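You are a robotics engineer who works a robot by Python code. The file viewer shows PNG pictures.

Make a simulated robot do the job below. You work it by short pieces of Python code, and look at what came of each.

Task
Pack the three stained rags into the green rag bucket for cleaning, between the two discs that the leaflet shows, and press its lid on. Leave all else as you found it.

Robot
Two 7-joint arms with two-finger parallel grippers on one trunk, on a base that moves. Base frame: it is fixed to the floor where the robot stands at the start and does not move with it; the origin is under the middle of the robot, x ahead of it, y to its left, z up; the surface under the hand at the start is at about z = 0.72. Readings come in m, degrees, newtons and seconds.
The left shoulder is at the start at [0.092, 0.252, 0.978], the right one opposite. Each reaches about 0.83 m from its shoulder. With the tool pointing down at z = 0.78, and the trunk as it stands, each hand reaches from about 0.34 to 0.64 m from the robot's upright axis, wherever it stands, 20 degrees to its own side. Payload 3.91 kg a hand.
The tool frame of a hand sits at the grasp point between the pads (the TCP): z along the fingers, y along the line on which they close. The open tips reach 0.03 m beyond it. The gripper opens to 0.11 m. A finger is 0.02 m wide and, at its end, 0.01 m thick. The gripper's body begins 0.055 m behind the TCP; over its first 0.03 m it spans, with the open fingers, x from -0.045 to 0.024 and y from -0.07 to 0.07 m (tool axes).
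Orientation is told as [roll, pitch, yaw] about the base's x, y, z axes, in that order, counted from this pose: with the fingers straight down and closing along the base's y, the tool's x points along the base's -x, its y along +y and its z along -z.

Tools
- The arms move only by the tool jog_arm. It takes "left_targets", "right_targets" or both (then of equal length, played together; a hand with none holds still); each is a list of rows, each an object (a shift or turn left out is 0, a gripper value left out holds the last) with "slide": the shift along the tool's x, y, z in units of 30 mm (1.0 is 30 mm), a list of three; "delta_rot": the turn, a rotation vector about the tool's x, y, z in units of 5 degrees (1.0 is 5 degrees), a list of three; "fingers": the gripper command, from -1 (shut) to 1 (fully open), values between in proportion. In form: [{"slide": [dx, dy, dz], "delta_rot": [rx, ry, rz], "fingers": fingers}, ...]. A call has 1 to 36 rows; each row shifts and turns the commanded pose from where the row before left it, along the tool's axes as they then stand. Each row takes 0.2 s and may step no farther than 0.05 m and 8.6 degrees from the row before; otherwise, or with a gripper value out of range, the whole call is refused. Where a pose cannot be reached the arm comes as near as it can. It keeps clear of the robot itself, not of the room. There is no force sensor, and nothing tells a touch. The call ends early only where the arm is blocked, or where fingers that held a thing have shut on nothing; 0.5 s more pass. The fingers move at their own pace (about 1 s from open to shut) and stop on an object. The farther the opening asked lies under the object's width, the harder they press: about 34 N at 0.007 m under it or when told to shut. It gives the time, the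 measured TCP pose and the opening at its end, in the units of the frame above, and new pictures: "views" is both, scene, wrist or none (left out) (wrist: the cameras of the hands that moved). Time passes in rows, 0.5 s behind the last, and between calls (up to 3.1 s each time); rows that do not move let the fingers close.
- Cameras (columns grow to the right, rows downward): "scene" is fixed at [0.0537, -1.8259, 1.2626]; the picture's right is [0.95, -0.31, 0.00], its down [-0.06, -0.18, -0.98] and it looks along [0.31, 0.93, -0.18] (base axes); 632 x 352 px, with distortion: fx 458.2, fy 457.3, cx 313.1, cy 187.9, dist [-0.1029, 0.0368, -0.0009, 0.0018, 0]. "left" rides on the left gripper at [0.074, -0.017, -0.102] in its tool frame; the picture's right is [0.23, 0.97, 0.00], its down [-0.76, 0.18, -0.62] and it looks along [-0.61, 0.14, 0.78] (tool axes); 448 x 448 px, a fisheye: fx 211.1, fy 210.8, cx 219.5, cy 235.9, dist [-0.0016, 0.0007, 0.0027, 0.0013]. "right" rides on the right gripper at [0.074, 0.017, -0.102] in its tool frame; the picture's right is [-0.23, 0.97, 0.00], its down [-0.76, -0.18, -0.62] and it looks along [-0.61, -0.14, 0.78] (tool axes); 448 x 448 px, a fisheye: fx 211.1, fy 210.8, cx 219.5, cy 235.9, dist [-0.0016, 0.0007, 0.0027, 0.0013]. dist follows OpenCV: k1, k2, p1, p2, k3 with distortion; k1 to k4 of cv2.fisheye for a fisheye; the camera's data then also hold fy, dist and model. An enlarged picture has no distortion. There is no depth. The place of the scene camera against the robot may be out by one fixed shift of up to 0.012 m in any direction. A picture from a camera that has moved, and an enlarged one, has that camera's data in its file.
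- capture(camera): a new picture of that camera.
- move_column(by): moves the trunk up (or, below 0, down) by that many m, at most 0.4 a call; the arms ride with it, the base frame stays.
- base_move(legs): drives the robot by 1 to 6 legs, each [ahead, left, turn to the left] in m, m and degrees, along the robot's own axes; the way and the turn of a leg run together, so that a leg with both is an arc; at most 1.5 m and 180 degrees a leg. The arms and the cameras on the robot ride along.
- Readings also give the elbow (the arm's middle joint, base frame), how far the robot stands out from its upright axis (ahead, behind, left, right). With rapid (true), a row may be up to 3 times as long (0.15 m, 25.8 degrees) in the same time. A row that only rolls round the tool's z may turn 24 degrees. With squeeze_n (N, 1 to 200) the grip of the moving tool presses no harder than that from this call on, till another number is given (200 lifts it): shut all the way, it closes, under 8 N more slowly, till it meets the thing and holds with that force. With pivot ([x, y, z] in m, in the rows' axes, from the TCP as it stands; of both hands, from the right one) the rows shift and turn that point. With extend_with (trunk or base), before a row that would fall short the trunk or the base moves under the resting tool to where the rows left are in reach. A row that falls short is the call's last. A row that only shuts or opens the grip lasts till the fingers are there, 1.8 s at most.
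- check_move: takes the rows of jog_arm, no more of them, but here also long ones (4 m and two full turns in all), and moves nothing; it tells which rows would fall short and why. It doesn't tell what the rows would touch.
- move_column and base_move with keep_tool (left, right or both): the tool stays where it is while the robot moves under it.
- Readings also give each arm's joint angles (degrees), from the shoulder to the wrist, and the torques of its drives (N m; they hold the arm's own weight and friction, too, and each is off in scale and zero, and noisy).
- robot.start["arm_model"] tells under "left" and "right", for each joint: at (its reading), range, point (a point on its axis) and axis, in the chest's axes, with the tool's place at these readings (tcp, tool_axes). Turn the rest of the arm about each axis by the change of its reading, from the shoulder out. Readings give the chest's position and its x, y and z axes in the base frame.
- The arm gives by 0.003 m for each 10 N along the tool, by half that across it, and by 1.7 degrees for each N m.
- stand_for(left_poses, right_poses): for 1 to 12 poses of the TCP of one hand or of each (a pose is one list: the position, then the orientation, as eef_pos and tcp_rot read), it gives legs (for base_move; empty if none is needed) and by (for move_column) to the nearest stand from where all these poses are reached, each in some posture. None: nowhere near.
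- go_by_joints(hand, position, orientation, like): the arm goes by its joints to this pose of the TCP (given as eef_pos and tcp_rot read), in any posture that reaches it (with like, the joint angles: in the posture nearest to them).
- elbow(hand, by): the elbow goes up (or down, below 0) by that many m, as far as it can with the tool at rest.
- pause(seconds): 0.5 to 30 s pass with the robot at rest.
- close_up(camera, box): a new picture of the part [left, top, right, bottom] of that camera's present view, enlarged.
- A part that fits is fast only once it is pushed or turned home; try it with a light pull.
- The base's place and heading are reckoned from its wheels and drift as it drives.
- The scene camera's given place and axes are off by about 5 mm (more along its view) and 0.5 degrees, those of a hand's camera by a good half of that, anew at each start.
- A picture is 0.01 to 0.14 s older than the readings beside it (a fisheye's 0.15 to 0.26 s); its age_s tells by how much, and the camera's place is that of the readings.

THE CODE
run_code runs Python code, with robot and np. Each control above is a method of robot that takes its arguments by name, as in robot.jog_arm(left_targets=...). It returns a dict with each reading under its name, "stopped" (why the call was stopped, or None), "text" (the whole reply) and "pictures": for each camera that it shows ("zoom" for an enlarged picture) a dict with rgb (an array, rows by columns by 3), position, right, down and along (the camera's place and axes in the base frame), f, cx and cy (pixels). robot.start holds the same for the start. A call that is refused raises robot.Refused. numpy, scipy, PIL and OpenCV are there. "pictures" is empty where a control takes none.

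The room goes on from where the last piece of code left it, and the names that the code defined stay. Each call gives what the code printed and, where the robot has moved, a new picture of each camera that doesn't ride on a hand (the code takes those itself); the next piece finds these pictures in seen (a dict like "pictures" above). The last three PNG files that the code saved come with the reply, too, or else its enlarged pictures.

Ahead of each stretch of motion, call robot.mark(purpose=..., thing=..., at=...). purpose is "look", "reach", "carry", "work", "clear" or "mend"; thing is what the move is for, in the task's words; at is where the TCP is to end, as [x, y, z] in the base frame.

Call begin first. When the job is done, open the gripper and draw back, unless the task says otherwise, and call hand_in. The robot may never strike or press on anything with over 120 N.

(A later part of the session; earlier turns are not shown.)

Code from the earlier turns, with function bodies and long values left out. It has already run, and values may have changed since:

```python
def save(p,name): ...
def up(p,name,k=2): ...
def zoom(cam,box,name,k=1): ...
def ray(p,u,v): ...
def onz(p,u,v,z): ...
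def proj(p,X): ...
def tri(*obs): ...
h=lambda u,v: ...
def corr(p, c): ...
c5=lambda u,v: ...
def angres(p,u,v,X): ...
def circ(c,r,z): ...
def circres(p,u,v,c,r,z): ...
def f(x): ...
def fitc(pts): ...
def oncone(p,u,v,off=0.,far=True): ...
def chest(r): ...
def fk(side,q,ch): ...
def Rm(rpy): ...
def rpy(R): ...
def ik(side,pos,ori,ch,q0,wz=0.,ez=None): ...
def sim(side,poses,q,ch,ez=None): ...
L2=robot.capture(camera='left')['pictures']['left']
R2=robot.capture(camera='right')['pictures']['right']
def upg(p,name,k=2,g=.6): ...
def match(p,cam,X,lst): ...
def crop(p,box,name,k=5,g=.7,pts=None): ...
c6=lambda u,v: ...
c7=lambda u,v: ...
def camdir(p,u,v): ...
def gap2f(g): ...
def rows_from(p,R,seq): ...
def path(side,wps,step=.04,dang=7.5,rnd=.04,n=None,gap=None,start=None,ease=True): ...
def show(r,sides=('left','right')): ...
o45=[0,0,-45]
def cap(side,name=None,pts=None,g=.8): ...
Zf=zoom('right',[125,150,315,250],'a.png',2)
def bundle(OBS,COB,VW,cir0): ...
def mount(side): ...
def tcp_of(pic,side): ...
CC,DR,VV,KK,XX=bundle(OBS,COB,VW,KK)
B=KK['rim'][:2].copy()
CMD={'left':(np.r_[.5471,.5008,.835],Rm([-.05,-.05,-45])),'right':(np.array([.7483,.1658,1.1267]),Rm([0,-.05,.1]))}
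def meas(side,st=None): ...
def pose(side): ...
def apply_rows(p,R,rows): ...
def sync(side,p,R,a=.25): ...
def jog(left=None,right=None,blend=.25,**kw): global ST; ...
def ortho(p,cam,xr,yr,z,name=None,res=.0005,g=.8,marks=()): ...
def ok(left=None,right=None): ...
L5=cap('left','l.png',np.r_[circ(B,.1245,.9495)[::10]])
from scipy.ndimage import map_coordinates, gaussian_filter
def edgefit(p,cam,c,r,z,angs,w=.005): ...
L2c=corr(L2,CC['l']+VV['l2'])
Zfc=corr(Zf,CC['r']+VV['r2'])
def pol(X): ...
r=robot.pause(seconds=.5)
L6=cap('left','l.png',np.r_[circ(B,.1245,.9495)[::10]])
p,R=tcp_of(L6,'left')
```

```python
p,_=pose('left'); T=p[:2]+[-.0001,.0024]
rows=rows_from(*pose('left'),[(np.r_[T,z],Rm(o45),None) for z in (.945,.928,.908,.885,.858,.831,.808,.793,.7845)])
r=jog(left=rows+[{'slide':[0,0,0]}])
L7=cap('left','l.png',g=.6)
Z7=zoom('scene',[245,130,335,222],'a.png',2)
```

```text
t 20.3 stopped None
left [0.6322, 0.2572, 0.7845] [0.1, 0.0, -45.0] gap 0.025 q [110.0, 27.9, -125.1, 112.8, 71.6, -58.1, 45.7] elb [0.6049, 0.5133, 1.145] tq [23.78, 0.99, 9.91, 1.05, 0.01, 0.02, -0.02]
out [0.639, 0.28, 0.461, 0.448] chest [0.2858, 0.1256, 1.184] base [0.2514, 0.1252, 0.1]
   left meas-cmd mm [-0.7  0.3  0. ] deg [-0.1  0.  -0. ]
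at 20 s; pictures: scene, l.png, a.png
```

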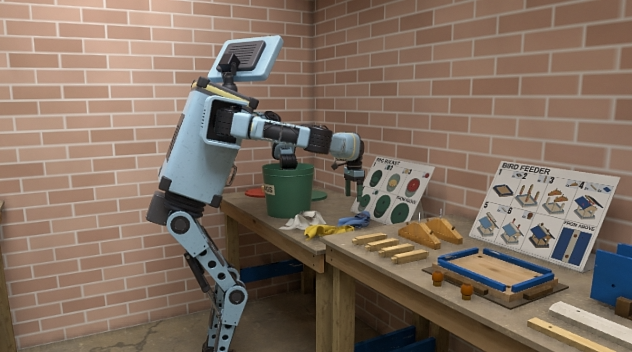

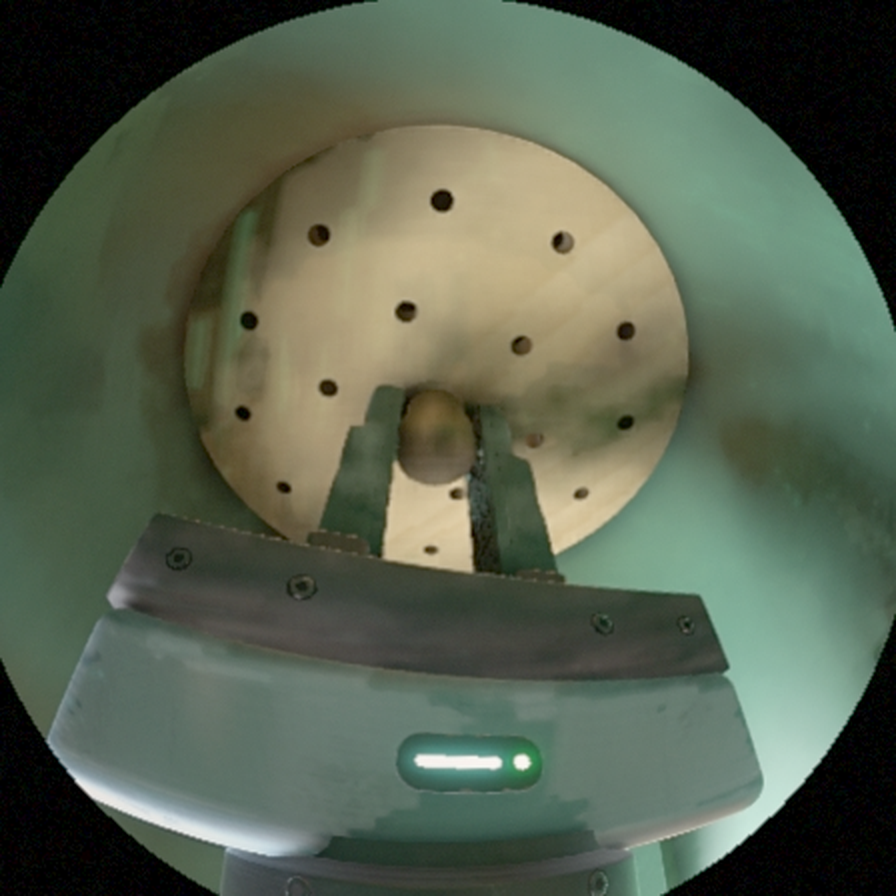

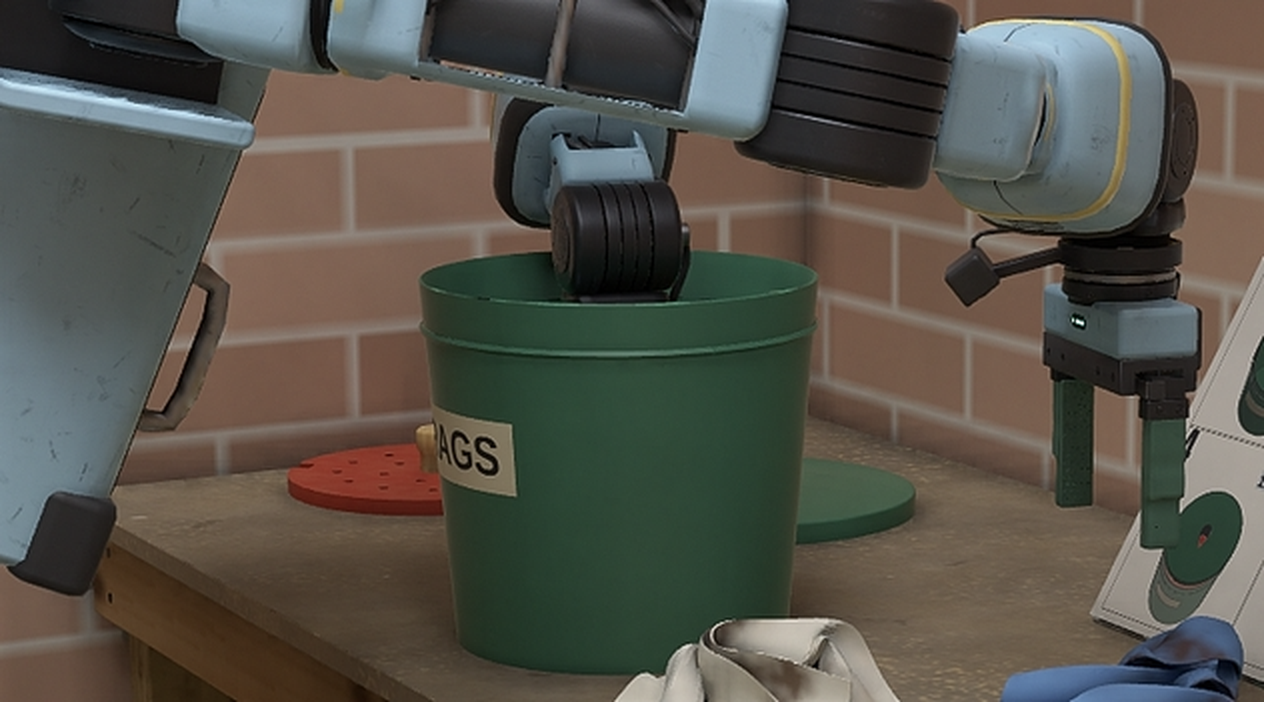

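```python
robot.mark(purpose='clear',thing='wooden disc',at=[*T,1.01])
rows=[{'fingers':gap2f(.06)}]+path('left',[([*T,1.005],o45)],step=.04)
r=jog(left=rows)
L8=cap('left','l.png',np.r_[circ(B,.0996,.7505)[::10]],g=.6)
R8=cap('right','r.png')
ortho(R8,'r',(.7,1.0),(-.22,.1),.745,'a.png');
```

```text
t 22.8 stopped None
left [0.6327, 0.258, 1.0067] [0.1, 0.0, -45.0] gap 0.0597 q [135.5, 35.6, -111.3, 124.9, 101.1, -73.7, 39.0] elb [0.572, 0.5474, 1.2756] tq [22.6, 0.02, 10.66, -2.07, 0.22, -0.12, 0.12]
out [0.639, 0.28, 0.495, 0.448] chest [0.2853, 0.126, 1.1838] base [0.2514, 0.1252, 0.1]
   left meas-cmd mm [-0.2  1.1  1.7] deg [-0.1  0.  -0. ]
at 23 s; pictures: scene, l.png, r.png, a.png
```

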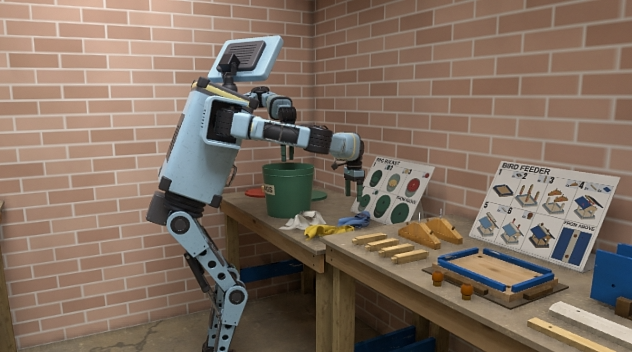

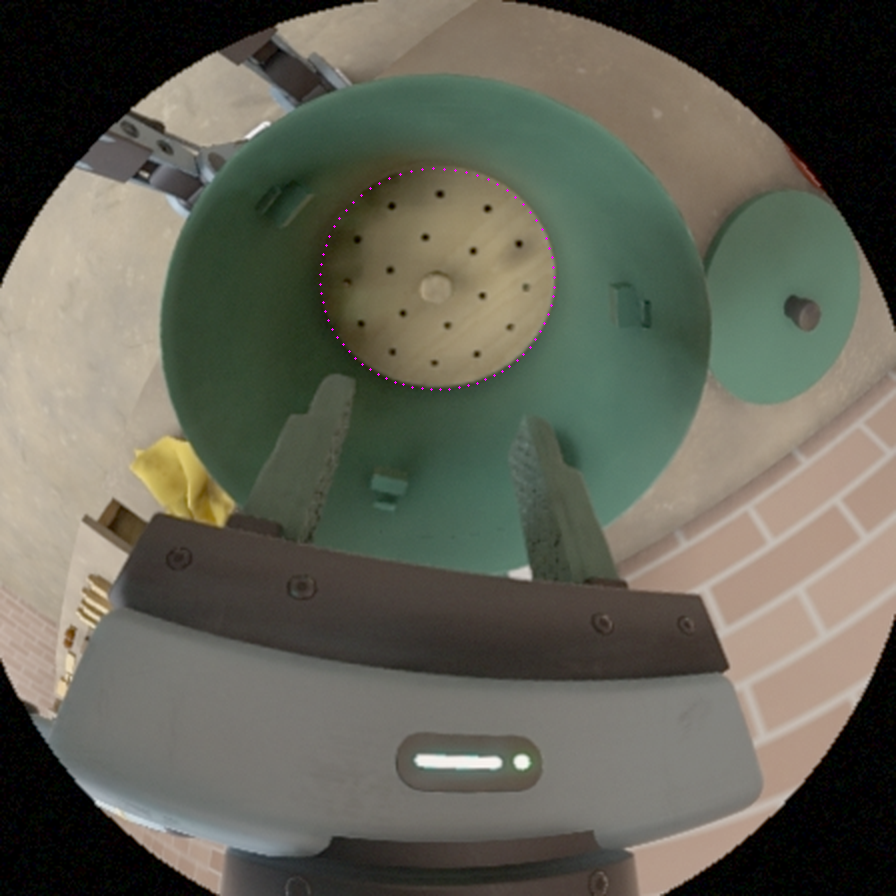

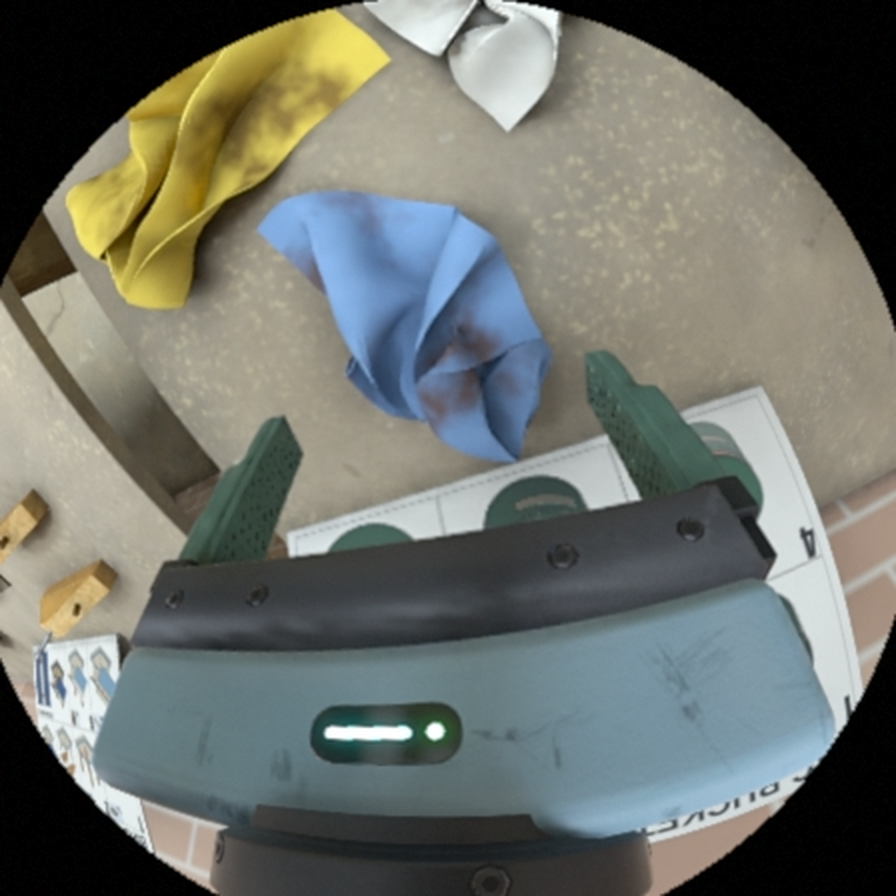

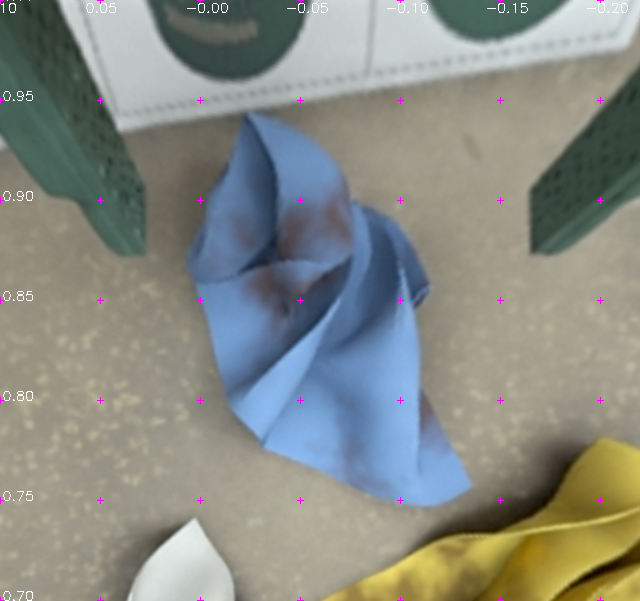

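```python
Rd=np.array([.6245,.7595]); oR=[0,0,10]
lrows=path('left',[([.645,.48,1.01],[0,0,-25]),([.63,.74,.90],[0,0,7]),([*Rd,.82],oR)],step=.045,rnd=.07)
rrows=path('right',[([.846,-.054,.81],[0,0,0]),([.846,-.054,.7555],[0,0,0])],step=.03)
rrows+=[{'slide':[0,0,0]}]+[{'fingers':-1}]*1
print(len(lrows),len(rrows))
if ok(lrows,rrows):
    robot.mark(purpose='reach',thing='blue stained rag',at=[.846,-.054,.755])
    r=jog(lrows,rrows)
    R9=cap('right','r.png')
```

```text
14 7
check: every row is in reach
t 26.1 stopped None
left [0.6226, 0.7609, 0.8218] [0.3, 0.1, 10.1] gap 0.0597 q [117.6, 84.6, -125.5, 81.5, 95.2, -60.0, 5.4] elb [0.3611, 0.7068, 1.1659] tq [13.23, -0.15, 9.99, -1.53, 0.03, -0.08, 0.11]
right [0.845, -0.056, 0.7556] [0.1, -0.1, 0.0] gap 0.0118 q [91.1, 20.5, -93.6, 56.9, -101.4, 69.8, -140.8] elb [0.6035, -0.2133, 1.0558] tq [14.6, 0.13, 5.72, 0.1, -0.05, 0.01, -0.15]
out [0.645, 0.28, 0.693, 0.41] chest [0.285, 0.126, 1.1841] base [0.2514, 0.1252, 0.1]
   left meas-cmd mm [-1.9  1.4  1.8] deg [-0.3  0.1 -0.1]
   right meas-cmd mm [-1.  -2.   0.1] deg [-0.1 -0.1 -0. ]
at 27 s; pictures: scene, r.png
```

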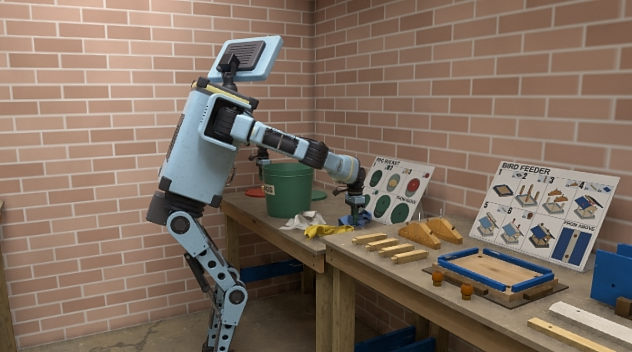

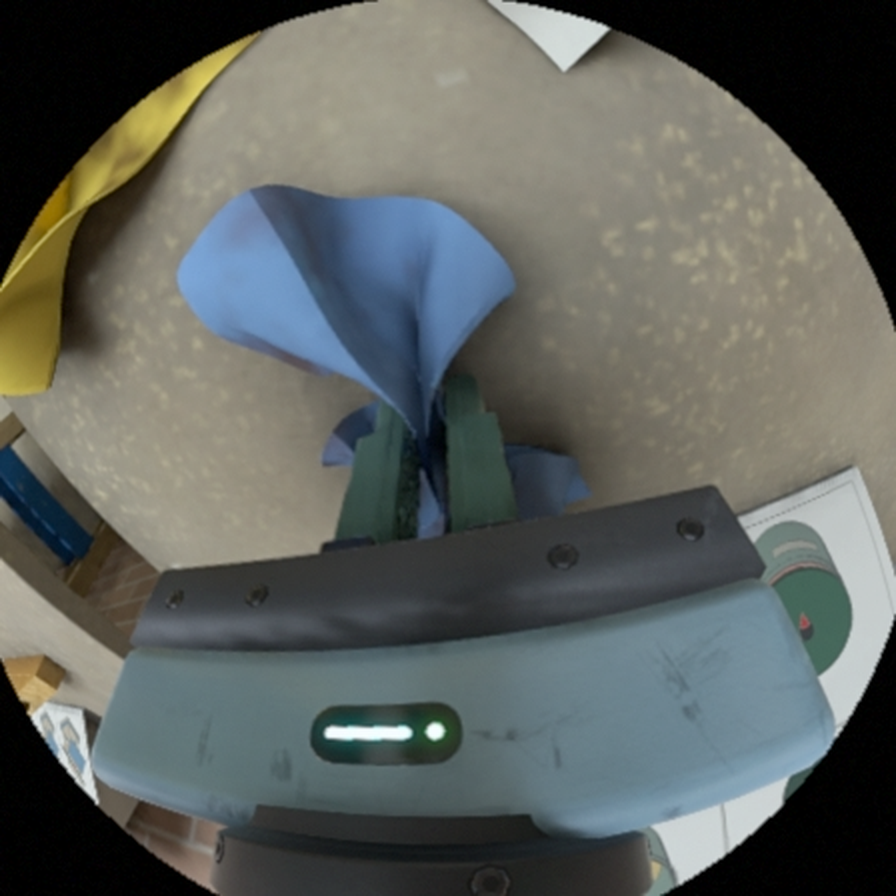

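```python
B=np.array([.633,.2555]); o0=[0,0,0]
rrows=path('right',[([.835,-.05,.88],o0),([.76,.02,1.125],o0),([*B,1.12],o0)],step=.045,rnd=.09)
if ok(right=rrows):
    robot.mark(purpose='carry',thing='blue stained rag',at=[*B,.84])
    r=jog(right=rrows)
    R9=cap('right','r.png')
    Z=zoom('scene',[225,100,375,235],'a.png',2)
```

```text
check: every row is in reach
t 30.7 stopped None
right [0.6355, 0.2567, 1.1204] [-0.1, -0.1, -0.1] gap 0.0065 q [127.2, -8.3, -82.6, 81.9, -76.1, 97.1, -87.9] elb [0.617, -0.0494, 1.2634] tq [11.56, 3.96, 8.11, -1.9, -0.01, -0.16, -0.24]
out [0.448, 0.28, 0.692, 0.314] chest [0.285, 0.1255, 1.1847] base [0.2514, 0.1252, 0.1]
   right meas-cmd mm [2.5 1.2 0.4] deg [ 0.1 -0.1  0.1]
at 32 s; pictures: scene, r.png, a.png
```

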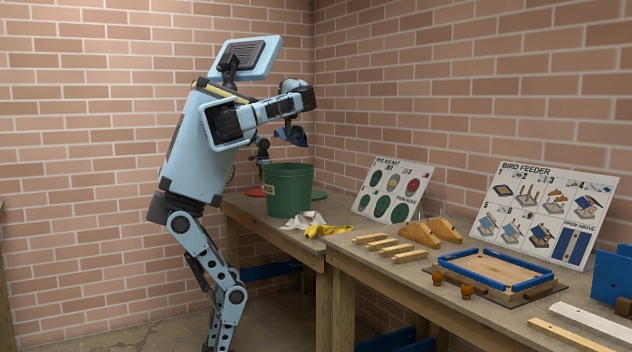

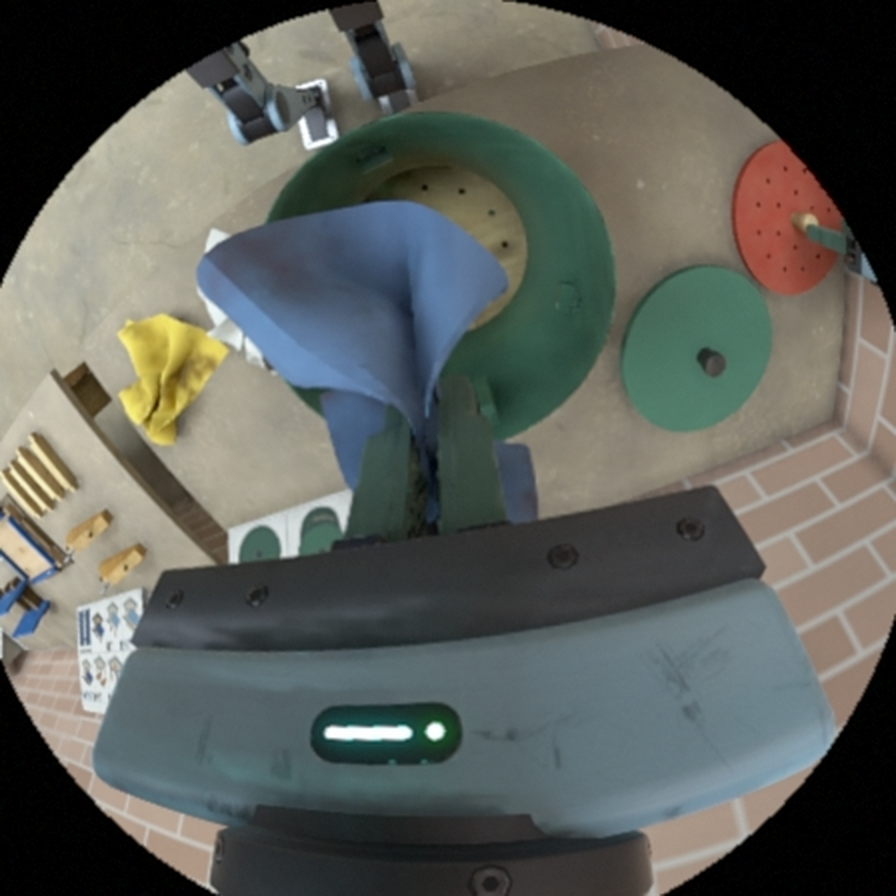

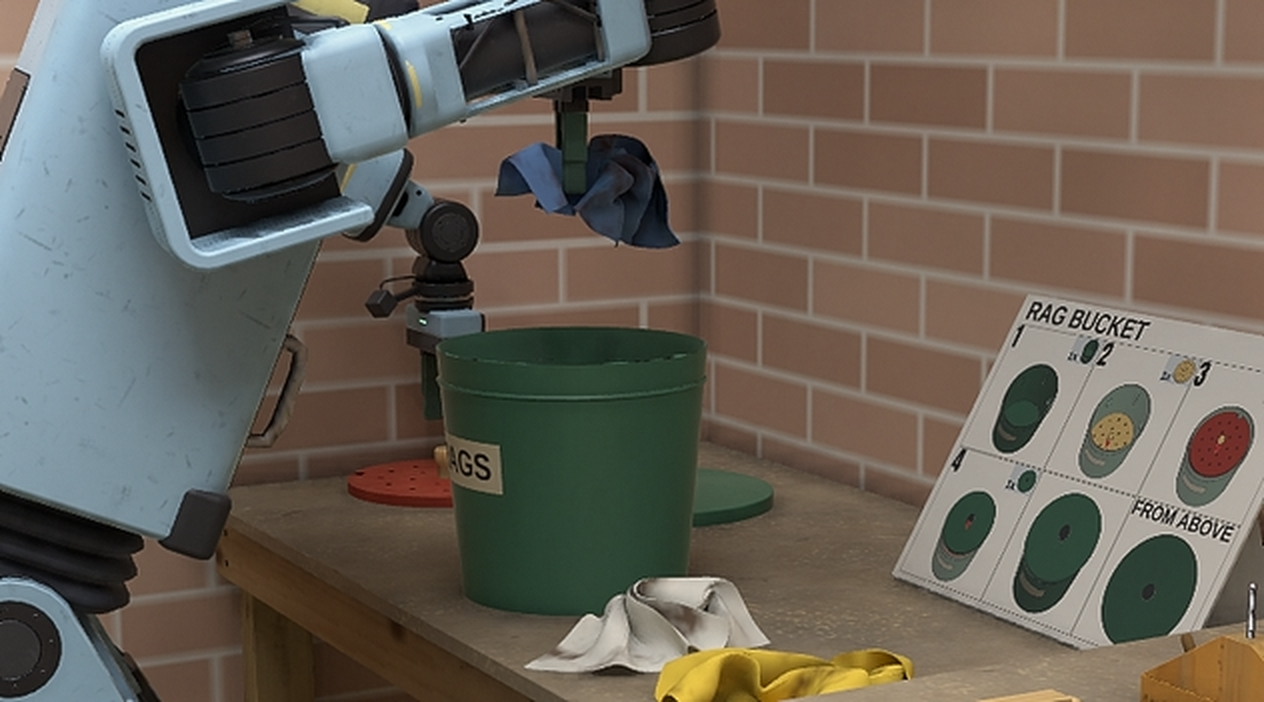

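```python
rrows=path('right',[([B[0]-.002,B[1],.828],o0)],step=.04)
if ok(right=rrows):
    r=jog(right=rrows)
    R10=cap('right','a.png',g=.6)
    if not r['stopped']:
        robot.mark(purpose='clear',thing='blue stained rag',at=[*B,1.01])
        r=jog(right=[{'fingers':gap2f(.08)}]+path('right',[([*B,1.01],o0)],step=.04))
        R11=cap('right','r.png',g=.6)
```

```text
check: every row is in reach
t 34.4 stopped None
right [0.6313, 0.2561, 0.8262] [0.0, 0.0, 0.1] gap 0.0065 q [102.0, -10.1, -107.2, 80.4, -98.1, 73.4, -86.6] elb [0.6218, -0.0375, 1.1088] tq [12.77, -1.57, 7.53, 0.28, 0.02, -0.11, -0.14]
out [0.445, 0.28, 0.692, 0.316] chest [0.2846, 0.1248, 1.1842] base [0.2514, 0.1252, 0.1]
   right meas-cmd mm [ 0.3  0.6 -1.8] deg [-0.  -0.  -0.1]
t 37.0 stopped None
right [0.6325, 0.2547, 1.01] [0.0, -0.1, 0.0] gap 0.0805 q [118.2, -7.4, -91.4, 87.5, -84.4, 88.2, -85.2] elb [0.6305, -0.0524, 1.204] tq [11.99, 1.43, 8.68, -1.21, 0.08, -0.02, -0.19]
out [0.451, 0.28, 0.692, 0.314] chest [0.2846, 0.1249, 1.1841] base [0.2514, 0.1252, 0.1]
   right meas-cmd mm [-0.5 -0.8  0. ] deg [ 0.  -0.1  0. ]
at 37 s; pictures: scene, a.png, r.png
```

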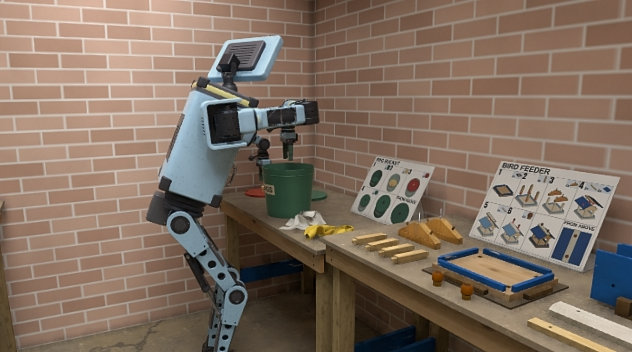

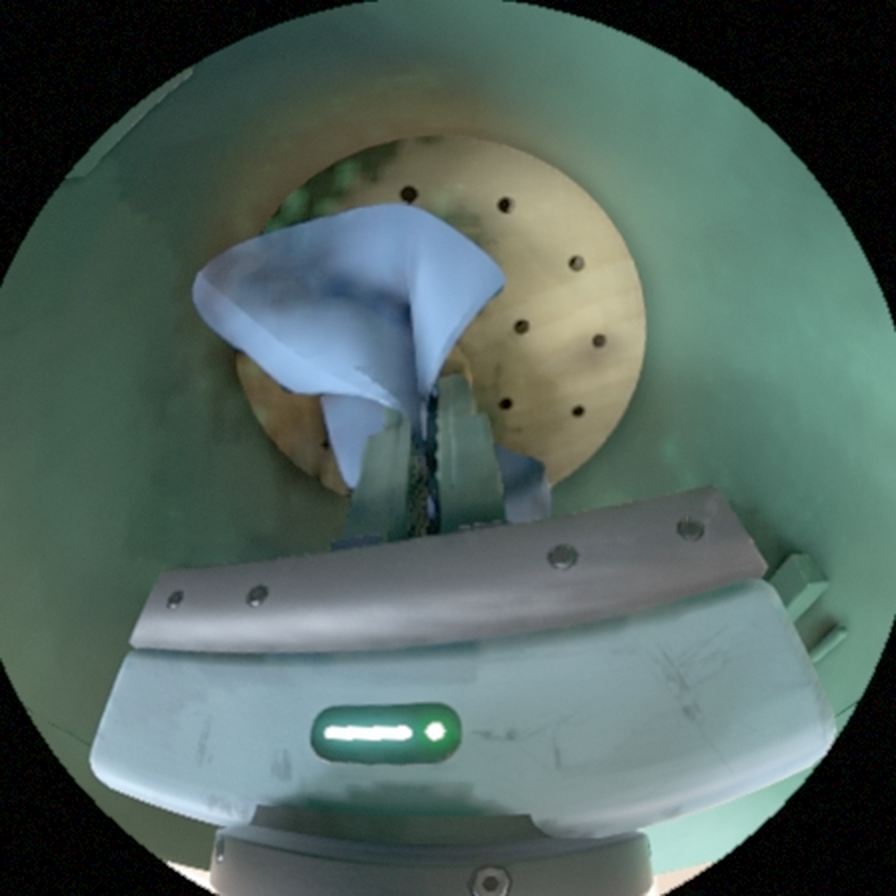

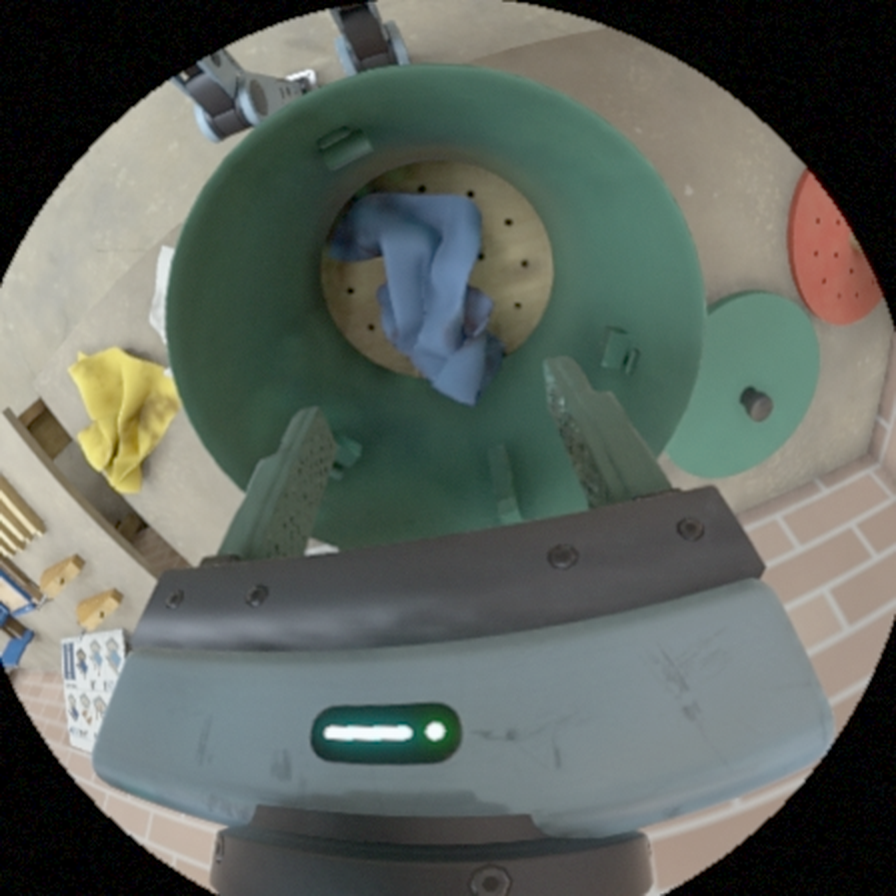

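```python
oY=[0,0,-42]; Y=[.68,-.16]
rrows=path('right',[([.66,-.02,1.005],[0,0,-22]),([*Y,.87],oY),([*Y,.7555],oY)],step=.043,rnd=.07,gap=.11)+[{'slide':[0,0,0]},{'fingers':-1}]
if ok(right=rrows):
    robot.mark(purpose='reach',thing='yellow stained rag',at=[*Y,.755])
    r=jog(right=rrows)
    R12=cap('right','r.png')
    Z=zoom('scene',[265,170,375,245],'a.png',2)
```

```text
check: every row is in reach
t 42.1 stopped None
right [0.6799, -0.1599, 0.7553] [0.0, 0.0, -42.3] gap 0.0038 q [94.9, 52.5, -108.2, 104.1, -110.5, 62.2, -79.1] elb [0.5151, -0.3717, 1.0986] tq [10.54, 3.99, 6.6, 2.05, -0.07, -0.14, -0.23]
out [0.484, 0.28, 0.692, 0.574] chest [0.2859, 0.1254, 1.1837] base [0.2514, 0.1252, 0.1]
   right meas-cmd mm [-0.1  0.1 -0.2] deg [-0.  -0.   0.3]
at 42 s; pictures: scene, r.png, a.png
```

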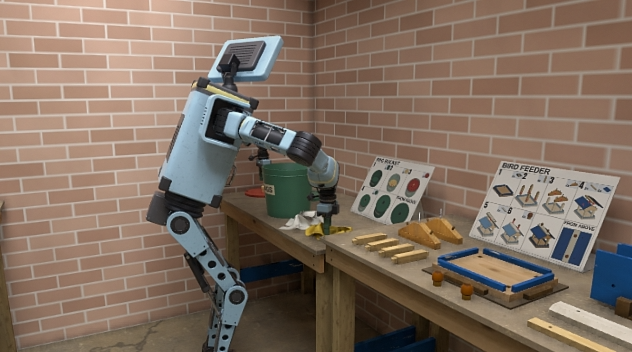

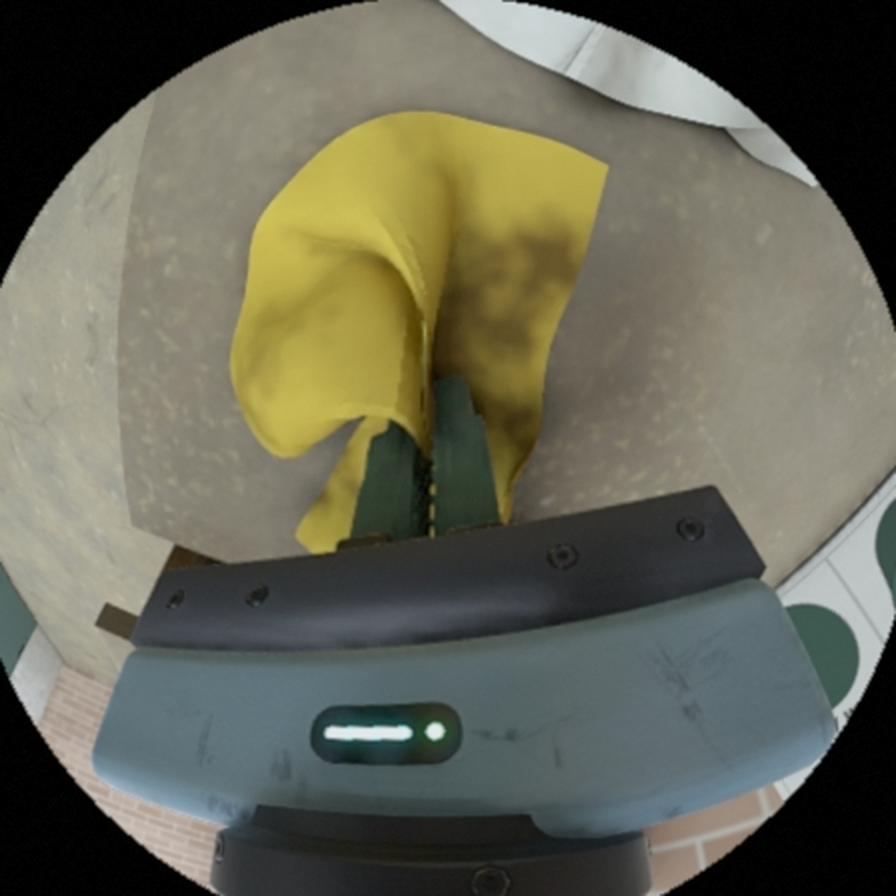

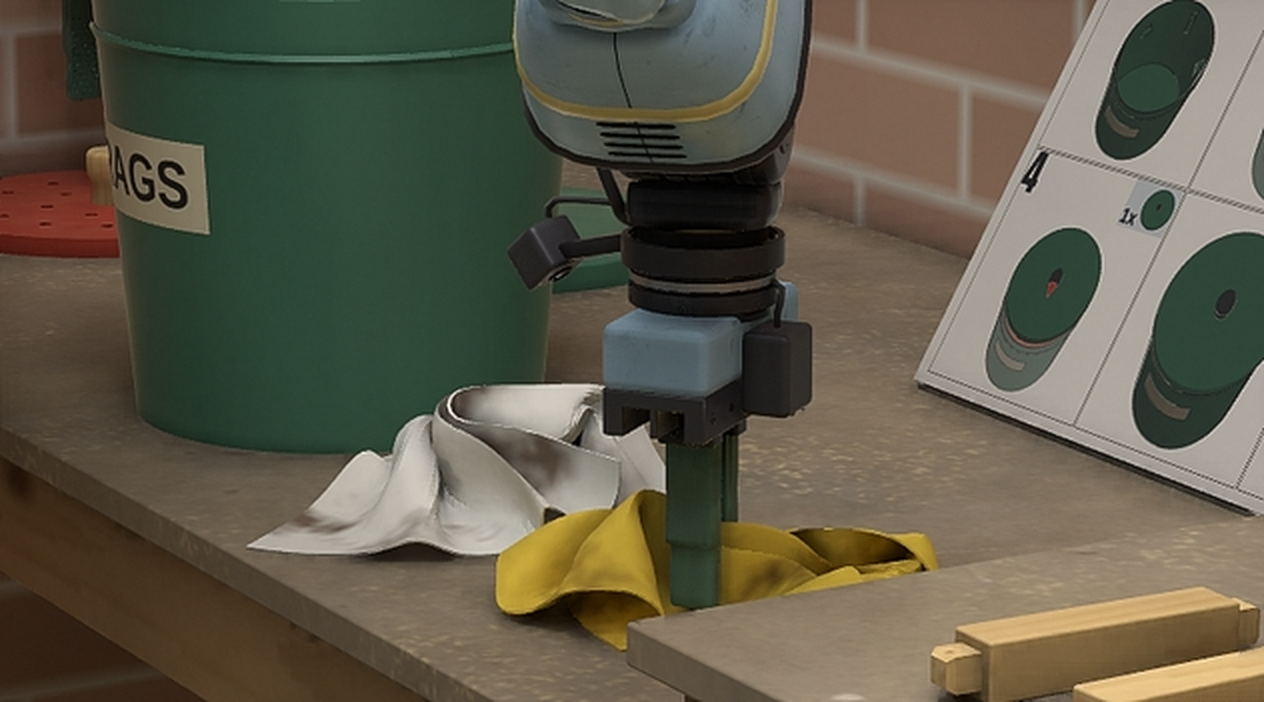

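```python
rrows=path('right',[([.678,-.15,.90],oY),([.66,0.0,1.10],oY),([*B,1.09],oY)],step=.045,rnd=.09)
if ok(right=rrows):
    robot.mark(purpose='carry',thing='yellow stained rag',at=[*B,.84])
    r=jog(right=rrows)
    R13=cap('right','r.png')
    Z=zoom('scene',[225,100,375,235],'a.png',2)
```

```text
check: every row is in reach
t 45.9 stopped None
right [0.634, 0.2552, 1.0906] [0.0, 0.0, -42.3] gap 0.0038 q [129.0, -7.6, -89.0, 84.3, -73.8, 90.5, -45.5] elb [0.6176, -0.0521, 1.2666] tq [11.27, 4.58, 8.29, -3.03, -0.08, -0.21, -0.27]
out [0.449, 0.28, 0.692, 0.314] chest [0.2845, 0.1255, 1.1836] base [0.2514, 0.1252, 0.1]
   right meas-cmd mm [ 1.  -0.3  0.6] deg [ 0.  -0.   0.3]
at 47 s; pictures: scene, r.png, a.png
```

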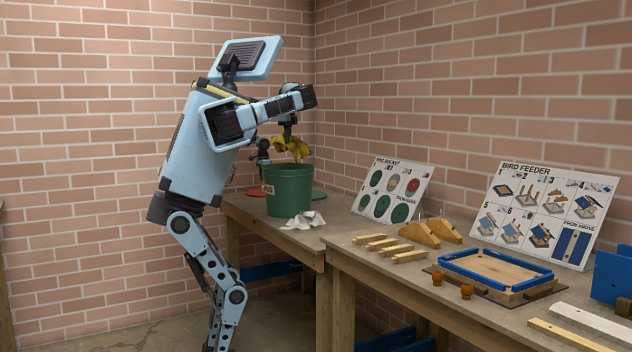

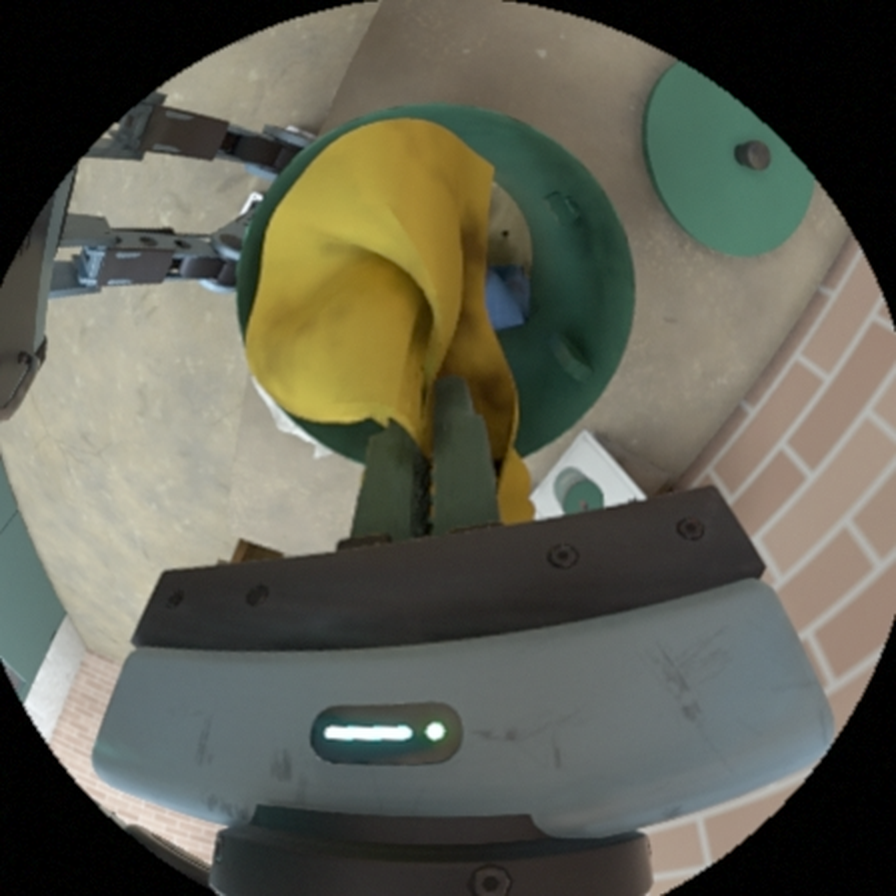

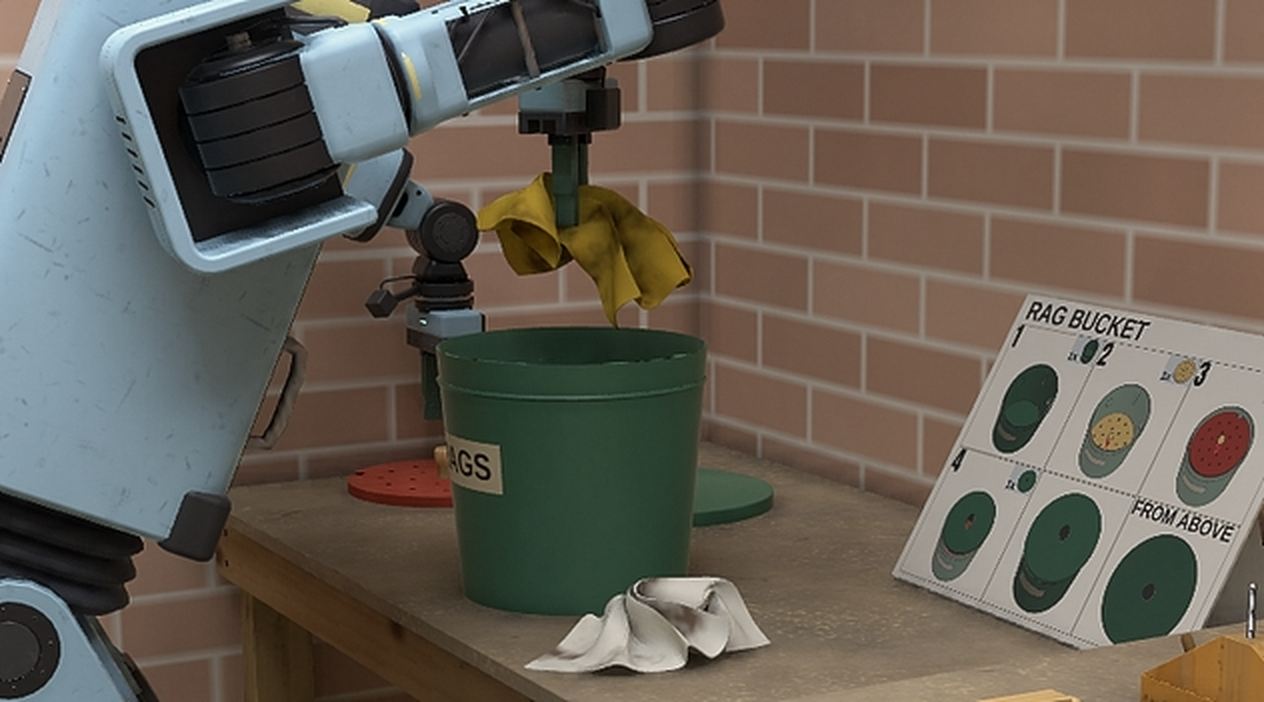

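```python
oY2=[0,0,-72]
def off(a,d): return B+d*np.array([np.cos(np.radians(a)),np.sin(np.radians(a))])
rrows=path('right',[([*off(128,.02),1.035],[0,0,-54]),([*off(110,.018),.95],oY2),([*off(100,.004),.88],oY2),([*off(100,.004),.835],oY2)],step=.035,rnd=.03)
if ok(right=rrows):
    r=jog(right=rrows)
    R10=cap('right','a.png',g=.6)
    if not r['stopped']:
        robot.mark(purpose='clear',thing='yellow stained rag',at=[*B,1.01])
        r=jog(right=[{'fingers':gap2f(.08)}]+path('right',[([*off(100,.002),.93],oY2),([*B,1.01],[0,0,-62])],step=.04))
        R14=cap('right','r.png',g=.6)
```

```text
check: every row is in reach
t 48.8 stopped None
right [0.632, 0.2604, 0.8355] [-0.2, -0.1, -71.8] gap 0.0038 q [107.9, -12.4, -112.4, 80.2, -90.8, 68.2, -14.6] elb [0.6236, -0.0271, 1.1399] tq [12.27, -0.53, 7.27, -0.73, -0.03, -0.13, -0.18]
out [0.445, 0.28, 0.692, 0.318] chest [0.2844, 0.1256, 1.1836] base [0.2514, 0.1252, 0.1]
   right meas-cmd mm [-0.3  1.   0.5] deg [ 0.2 -0.1 -0.2]
t 51.6 stopped None
right [0.6342, 0.2557, 1.0089] [0.2, 0.1, -62.0] gap 0.08 q [124.2, -7.9, -97.3, 87.4, -78.2, 81.7, -24.2] elb [0.627, -0.0516, 1.24] tq [11.64, 2.28, 8.61, -2.98, 0.04, -0.06, -0.25]
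out [0.451, 0.28, 0.692, 0.314] chest [0.2846, 0.1255, 1.1832] base [0.2514, 0.1252, 0.1]
   right meas-cmd mm [ 1.2  0.2 -1.1] deg [-0.2  0.1  0. ]
at 52 s; pictures: scene, a.png, r.png
```

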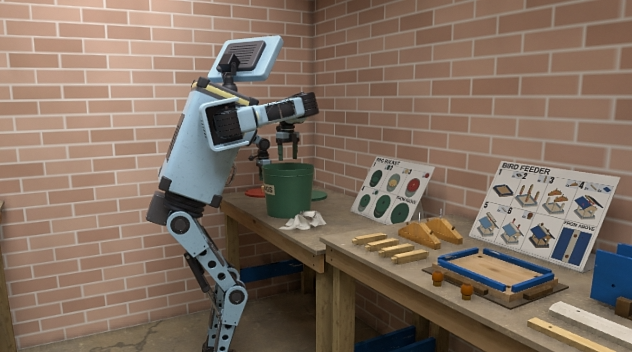

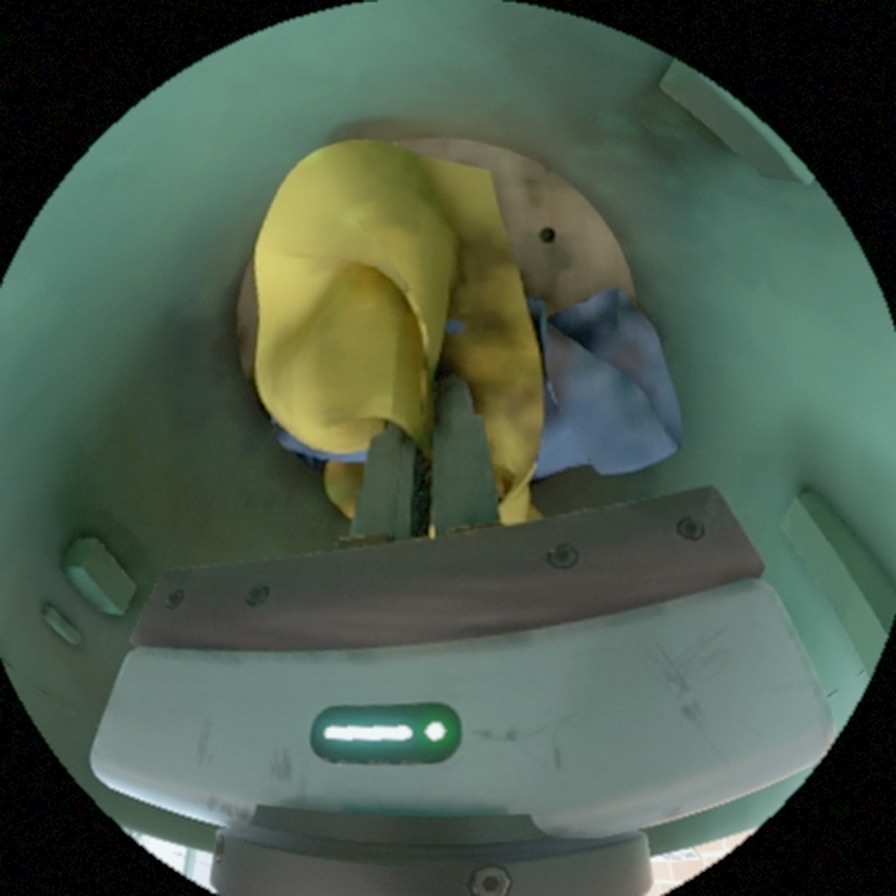

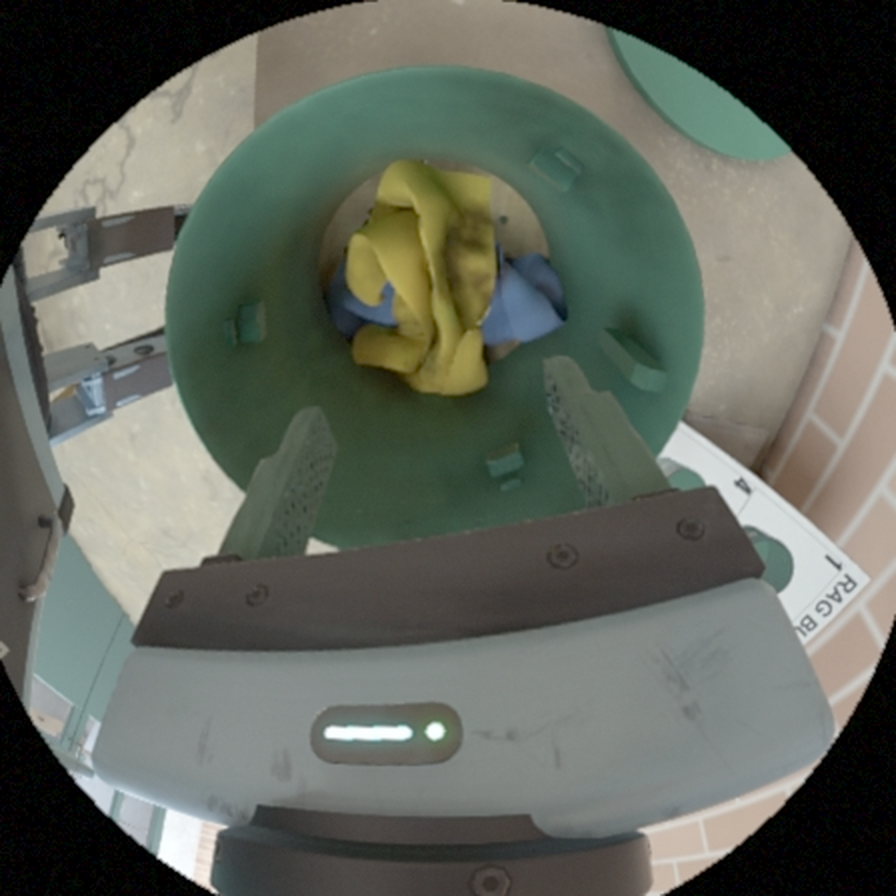

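```python
oW=[0,0,-12]; Wr=[.626,.016]
rrows=path('right',[([*Wr,1.012],oW),([*Wr,.7555],oW)],step=.043,rnd=.06,gap=.11)+[{'slide':[0,0,0]},{'fingers':-1}]
if ok(right=rrows):
    robot.mark(purpose='reach',thing='white stained rag',at=[*Wr,.755])
    r=jog(right=rrows)
    R15=cap('right','r.png')
    Z=zoom('scene',[255,160,365,240],'a.png',2)
```

```text
check: every row is in reach
t 57.6 stopped None
right [0.6253, 0.0181, 0.7565] [-0.2, -0.1, -11.9] gap 0.0143 q [98.2, 27.5, -115.4, 109.1, -114.6, 65.4, -77.9] elb [0.5987, -0.256, 1.0868] tq [10.49, -0.26, 5.99, 2.18, -0.1, -0.01, -0.14]
out [0.437, 0.28, 0.692, 0.453] chest [0.2864, 0.1257, 1.1839] base [0.2514, 0.1252, 0.1]
   right meas-cmd mm [-0.7  2.1  1. ] deg [ 0.2 -0.1 -0.1]
at 58 s; pictures: scene, r.png, a.png
```

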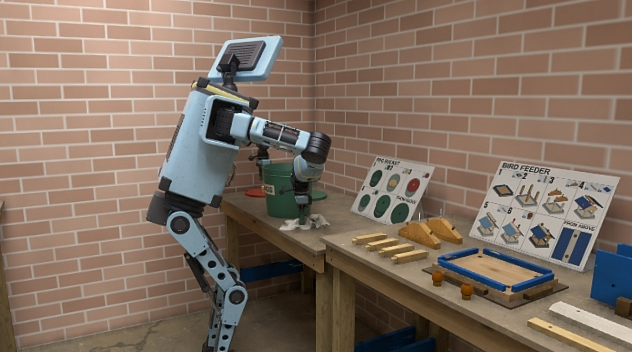

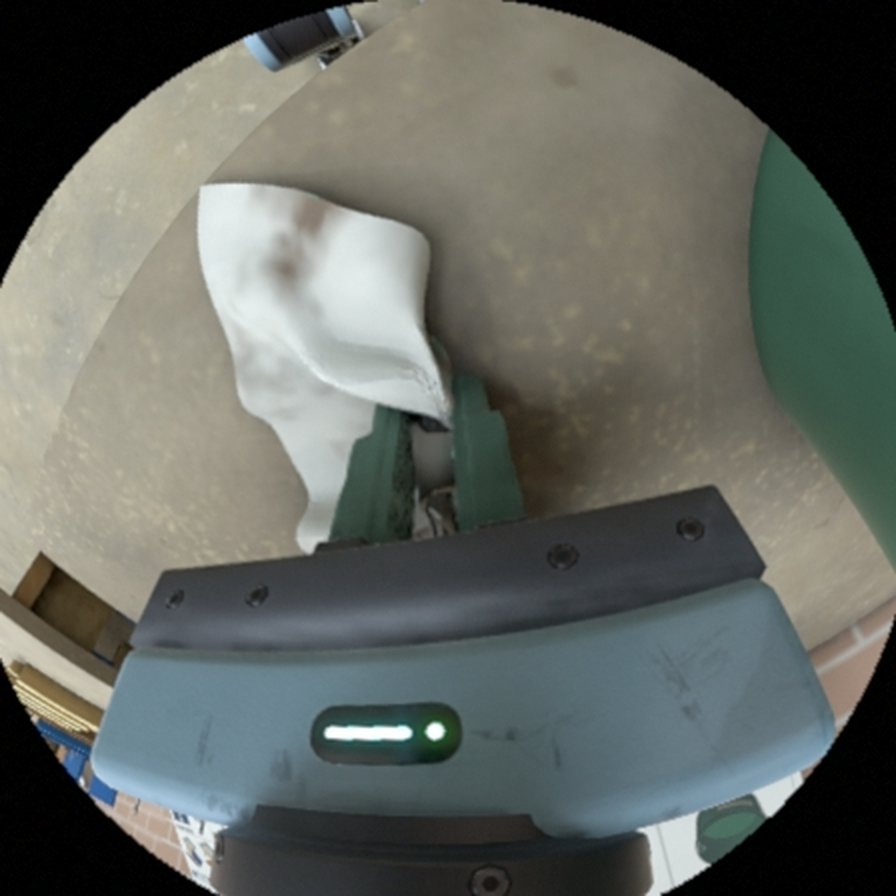

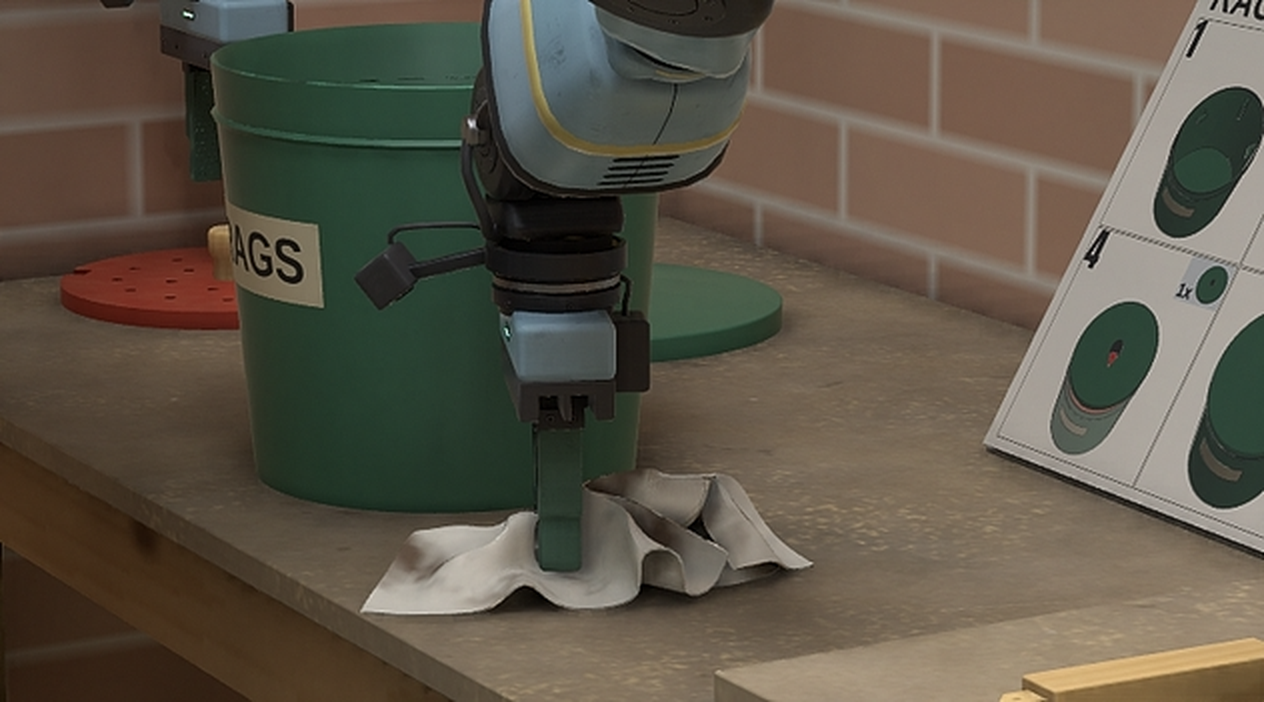

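```python
oW2=[0,0,-20]
rrows=path('right',[([.626,.02,.98],oW),([.628,.08,1.13],[0,0,-16]),([*off(160,.012),1.12],oW2)],step=.045,rnd=.07)
if ok(right=rrows):
    robot.mark(purpose='carry',thing='white stained rag',at=[*B,.85])
    r=jog(right=rrows)
    R16=cap('right','r.png')
    Z=zoom('scene',[225,100,375,235],'a.png',2)
```

```text
check: every row is in reach
t 60.9 stopped None
right [0.6235, 0.2595, 1.1219] [-0.3, 0.3, -19.9] gap 0.014 q [134.3, -8.4, -88.7, 82.9, -68.2, 90.9, -68.3] elb [0.6058, -0.0474, 1.2973] tq [11.09, 5.88, 7.64, -3.57, -0.04, -0.18, -0.13]
out [0.44, 0.28, 0.692, 0.314] chest [0.2866, 0.1257, 1.1839] base [0.2514, 0.1252, 0.1]
   right meas-cmd mm [ 1.8 -0.1  1.9] deg [ 0.3  0.3 -0.1]
at 62 s; pictures: scene, r.png, a.png
```

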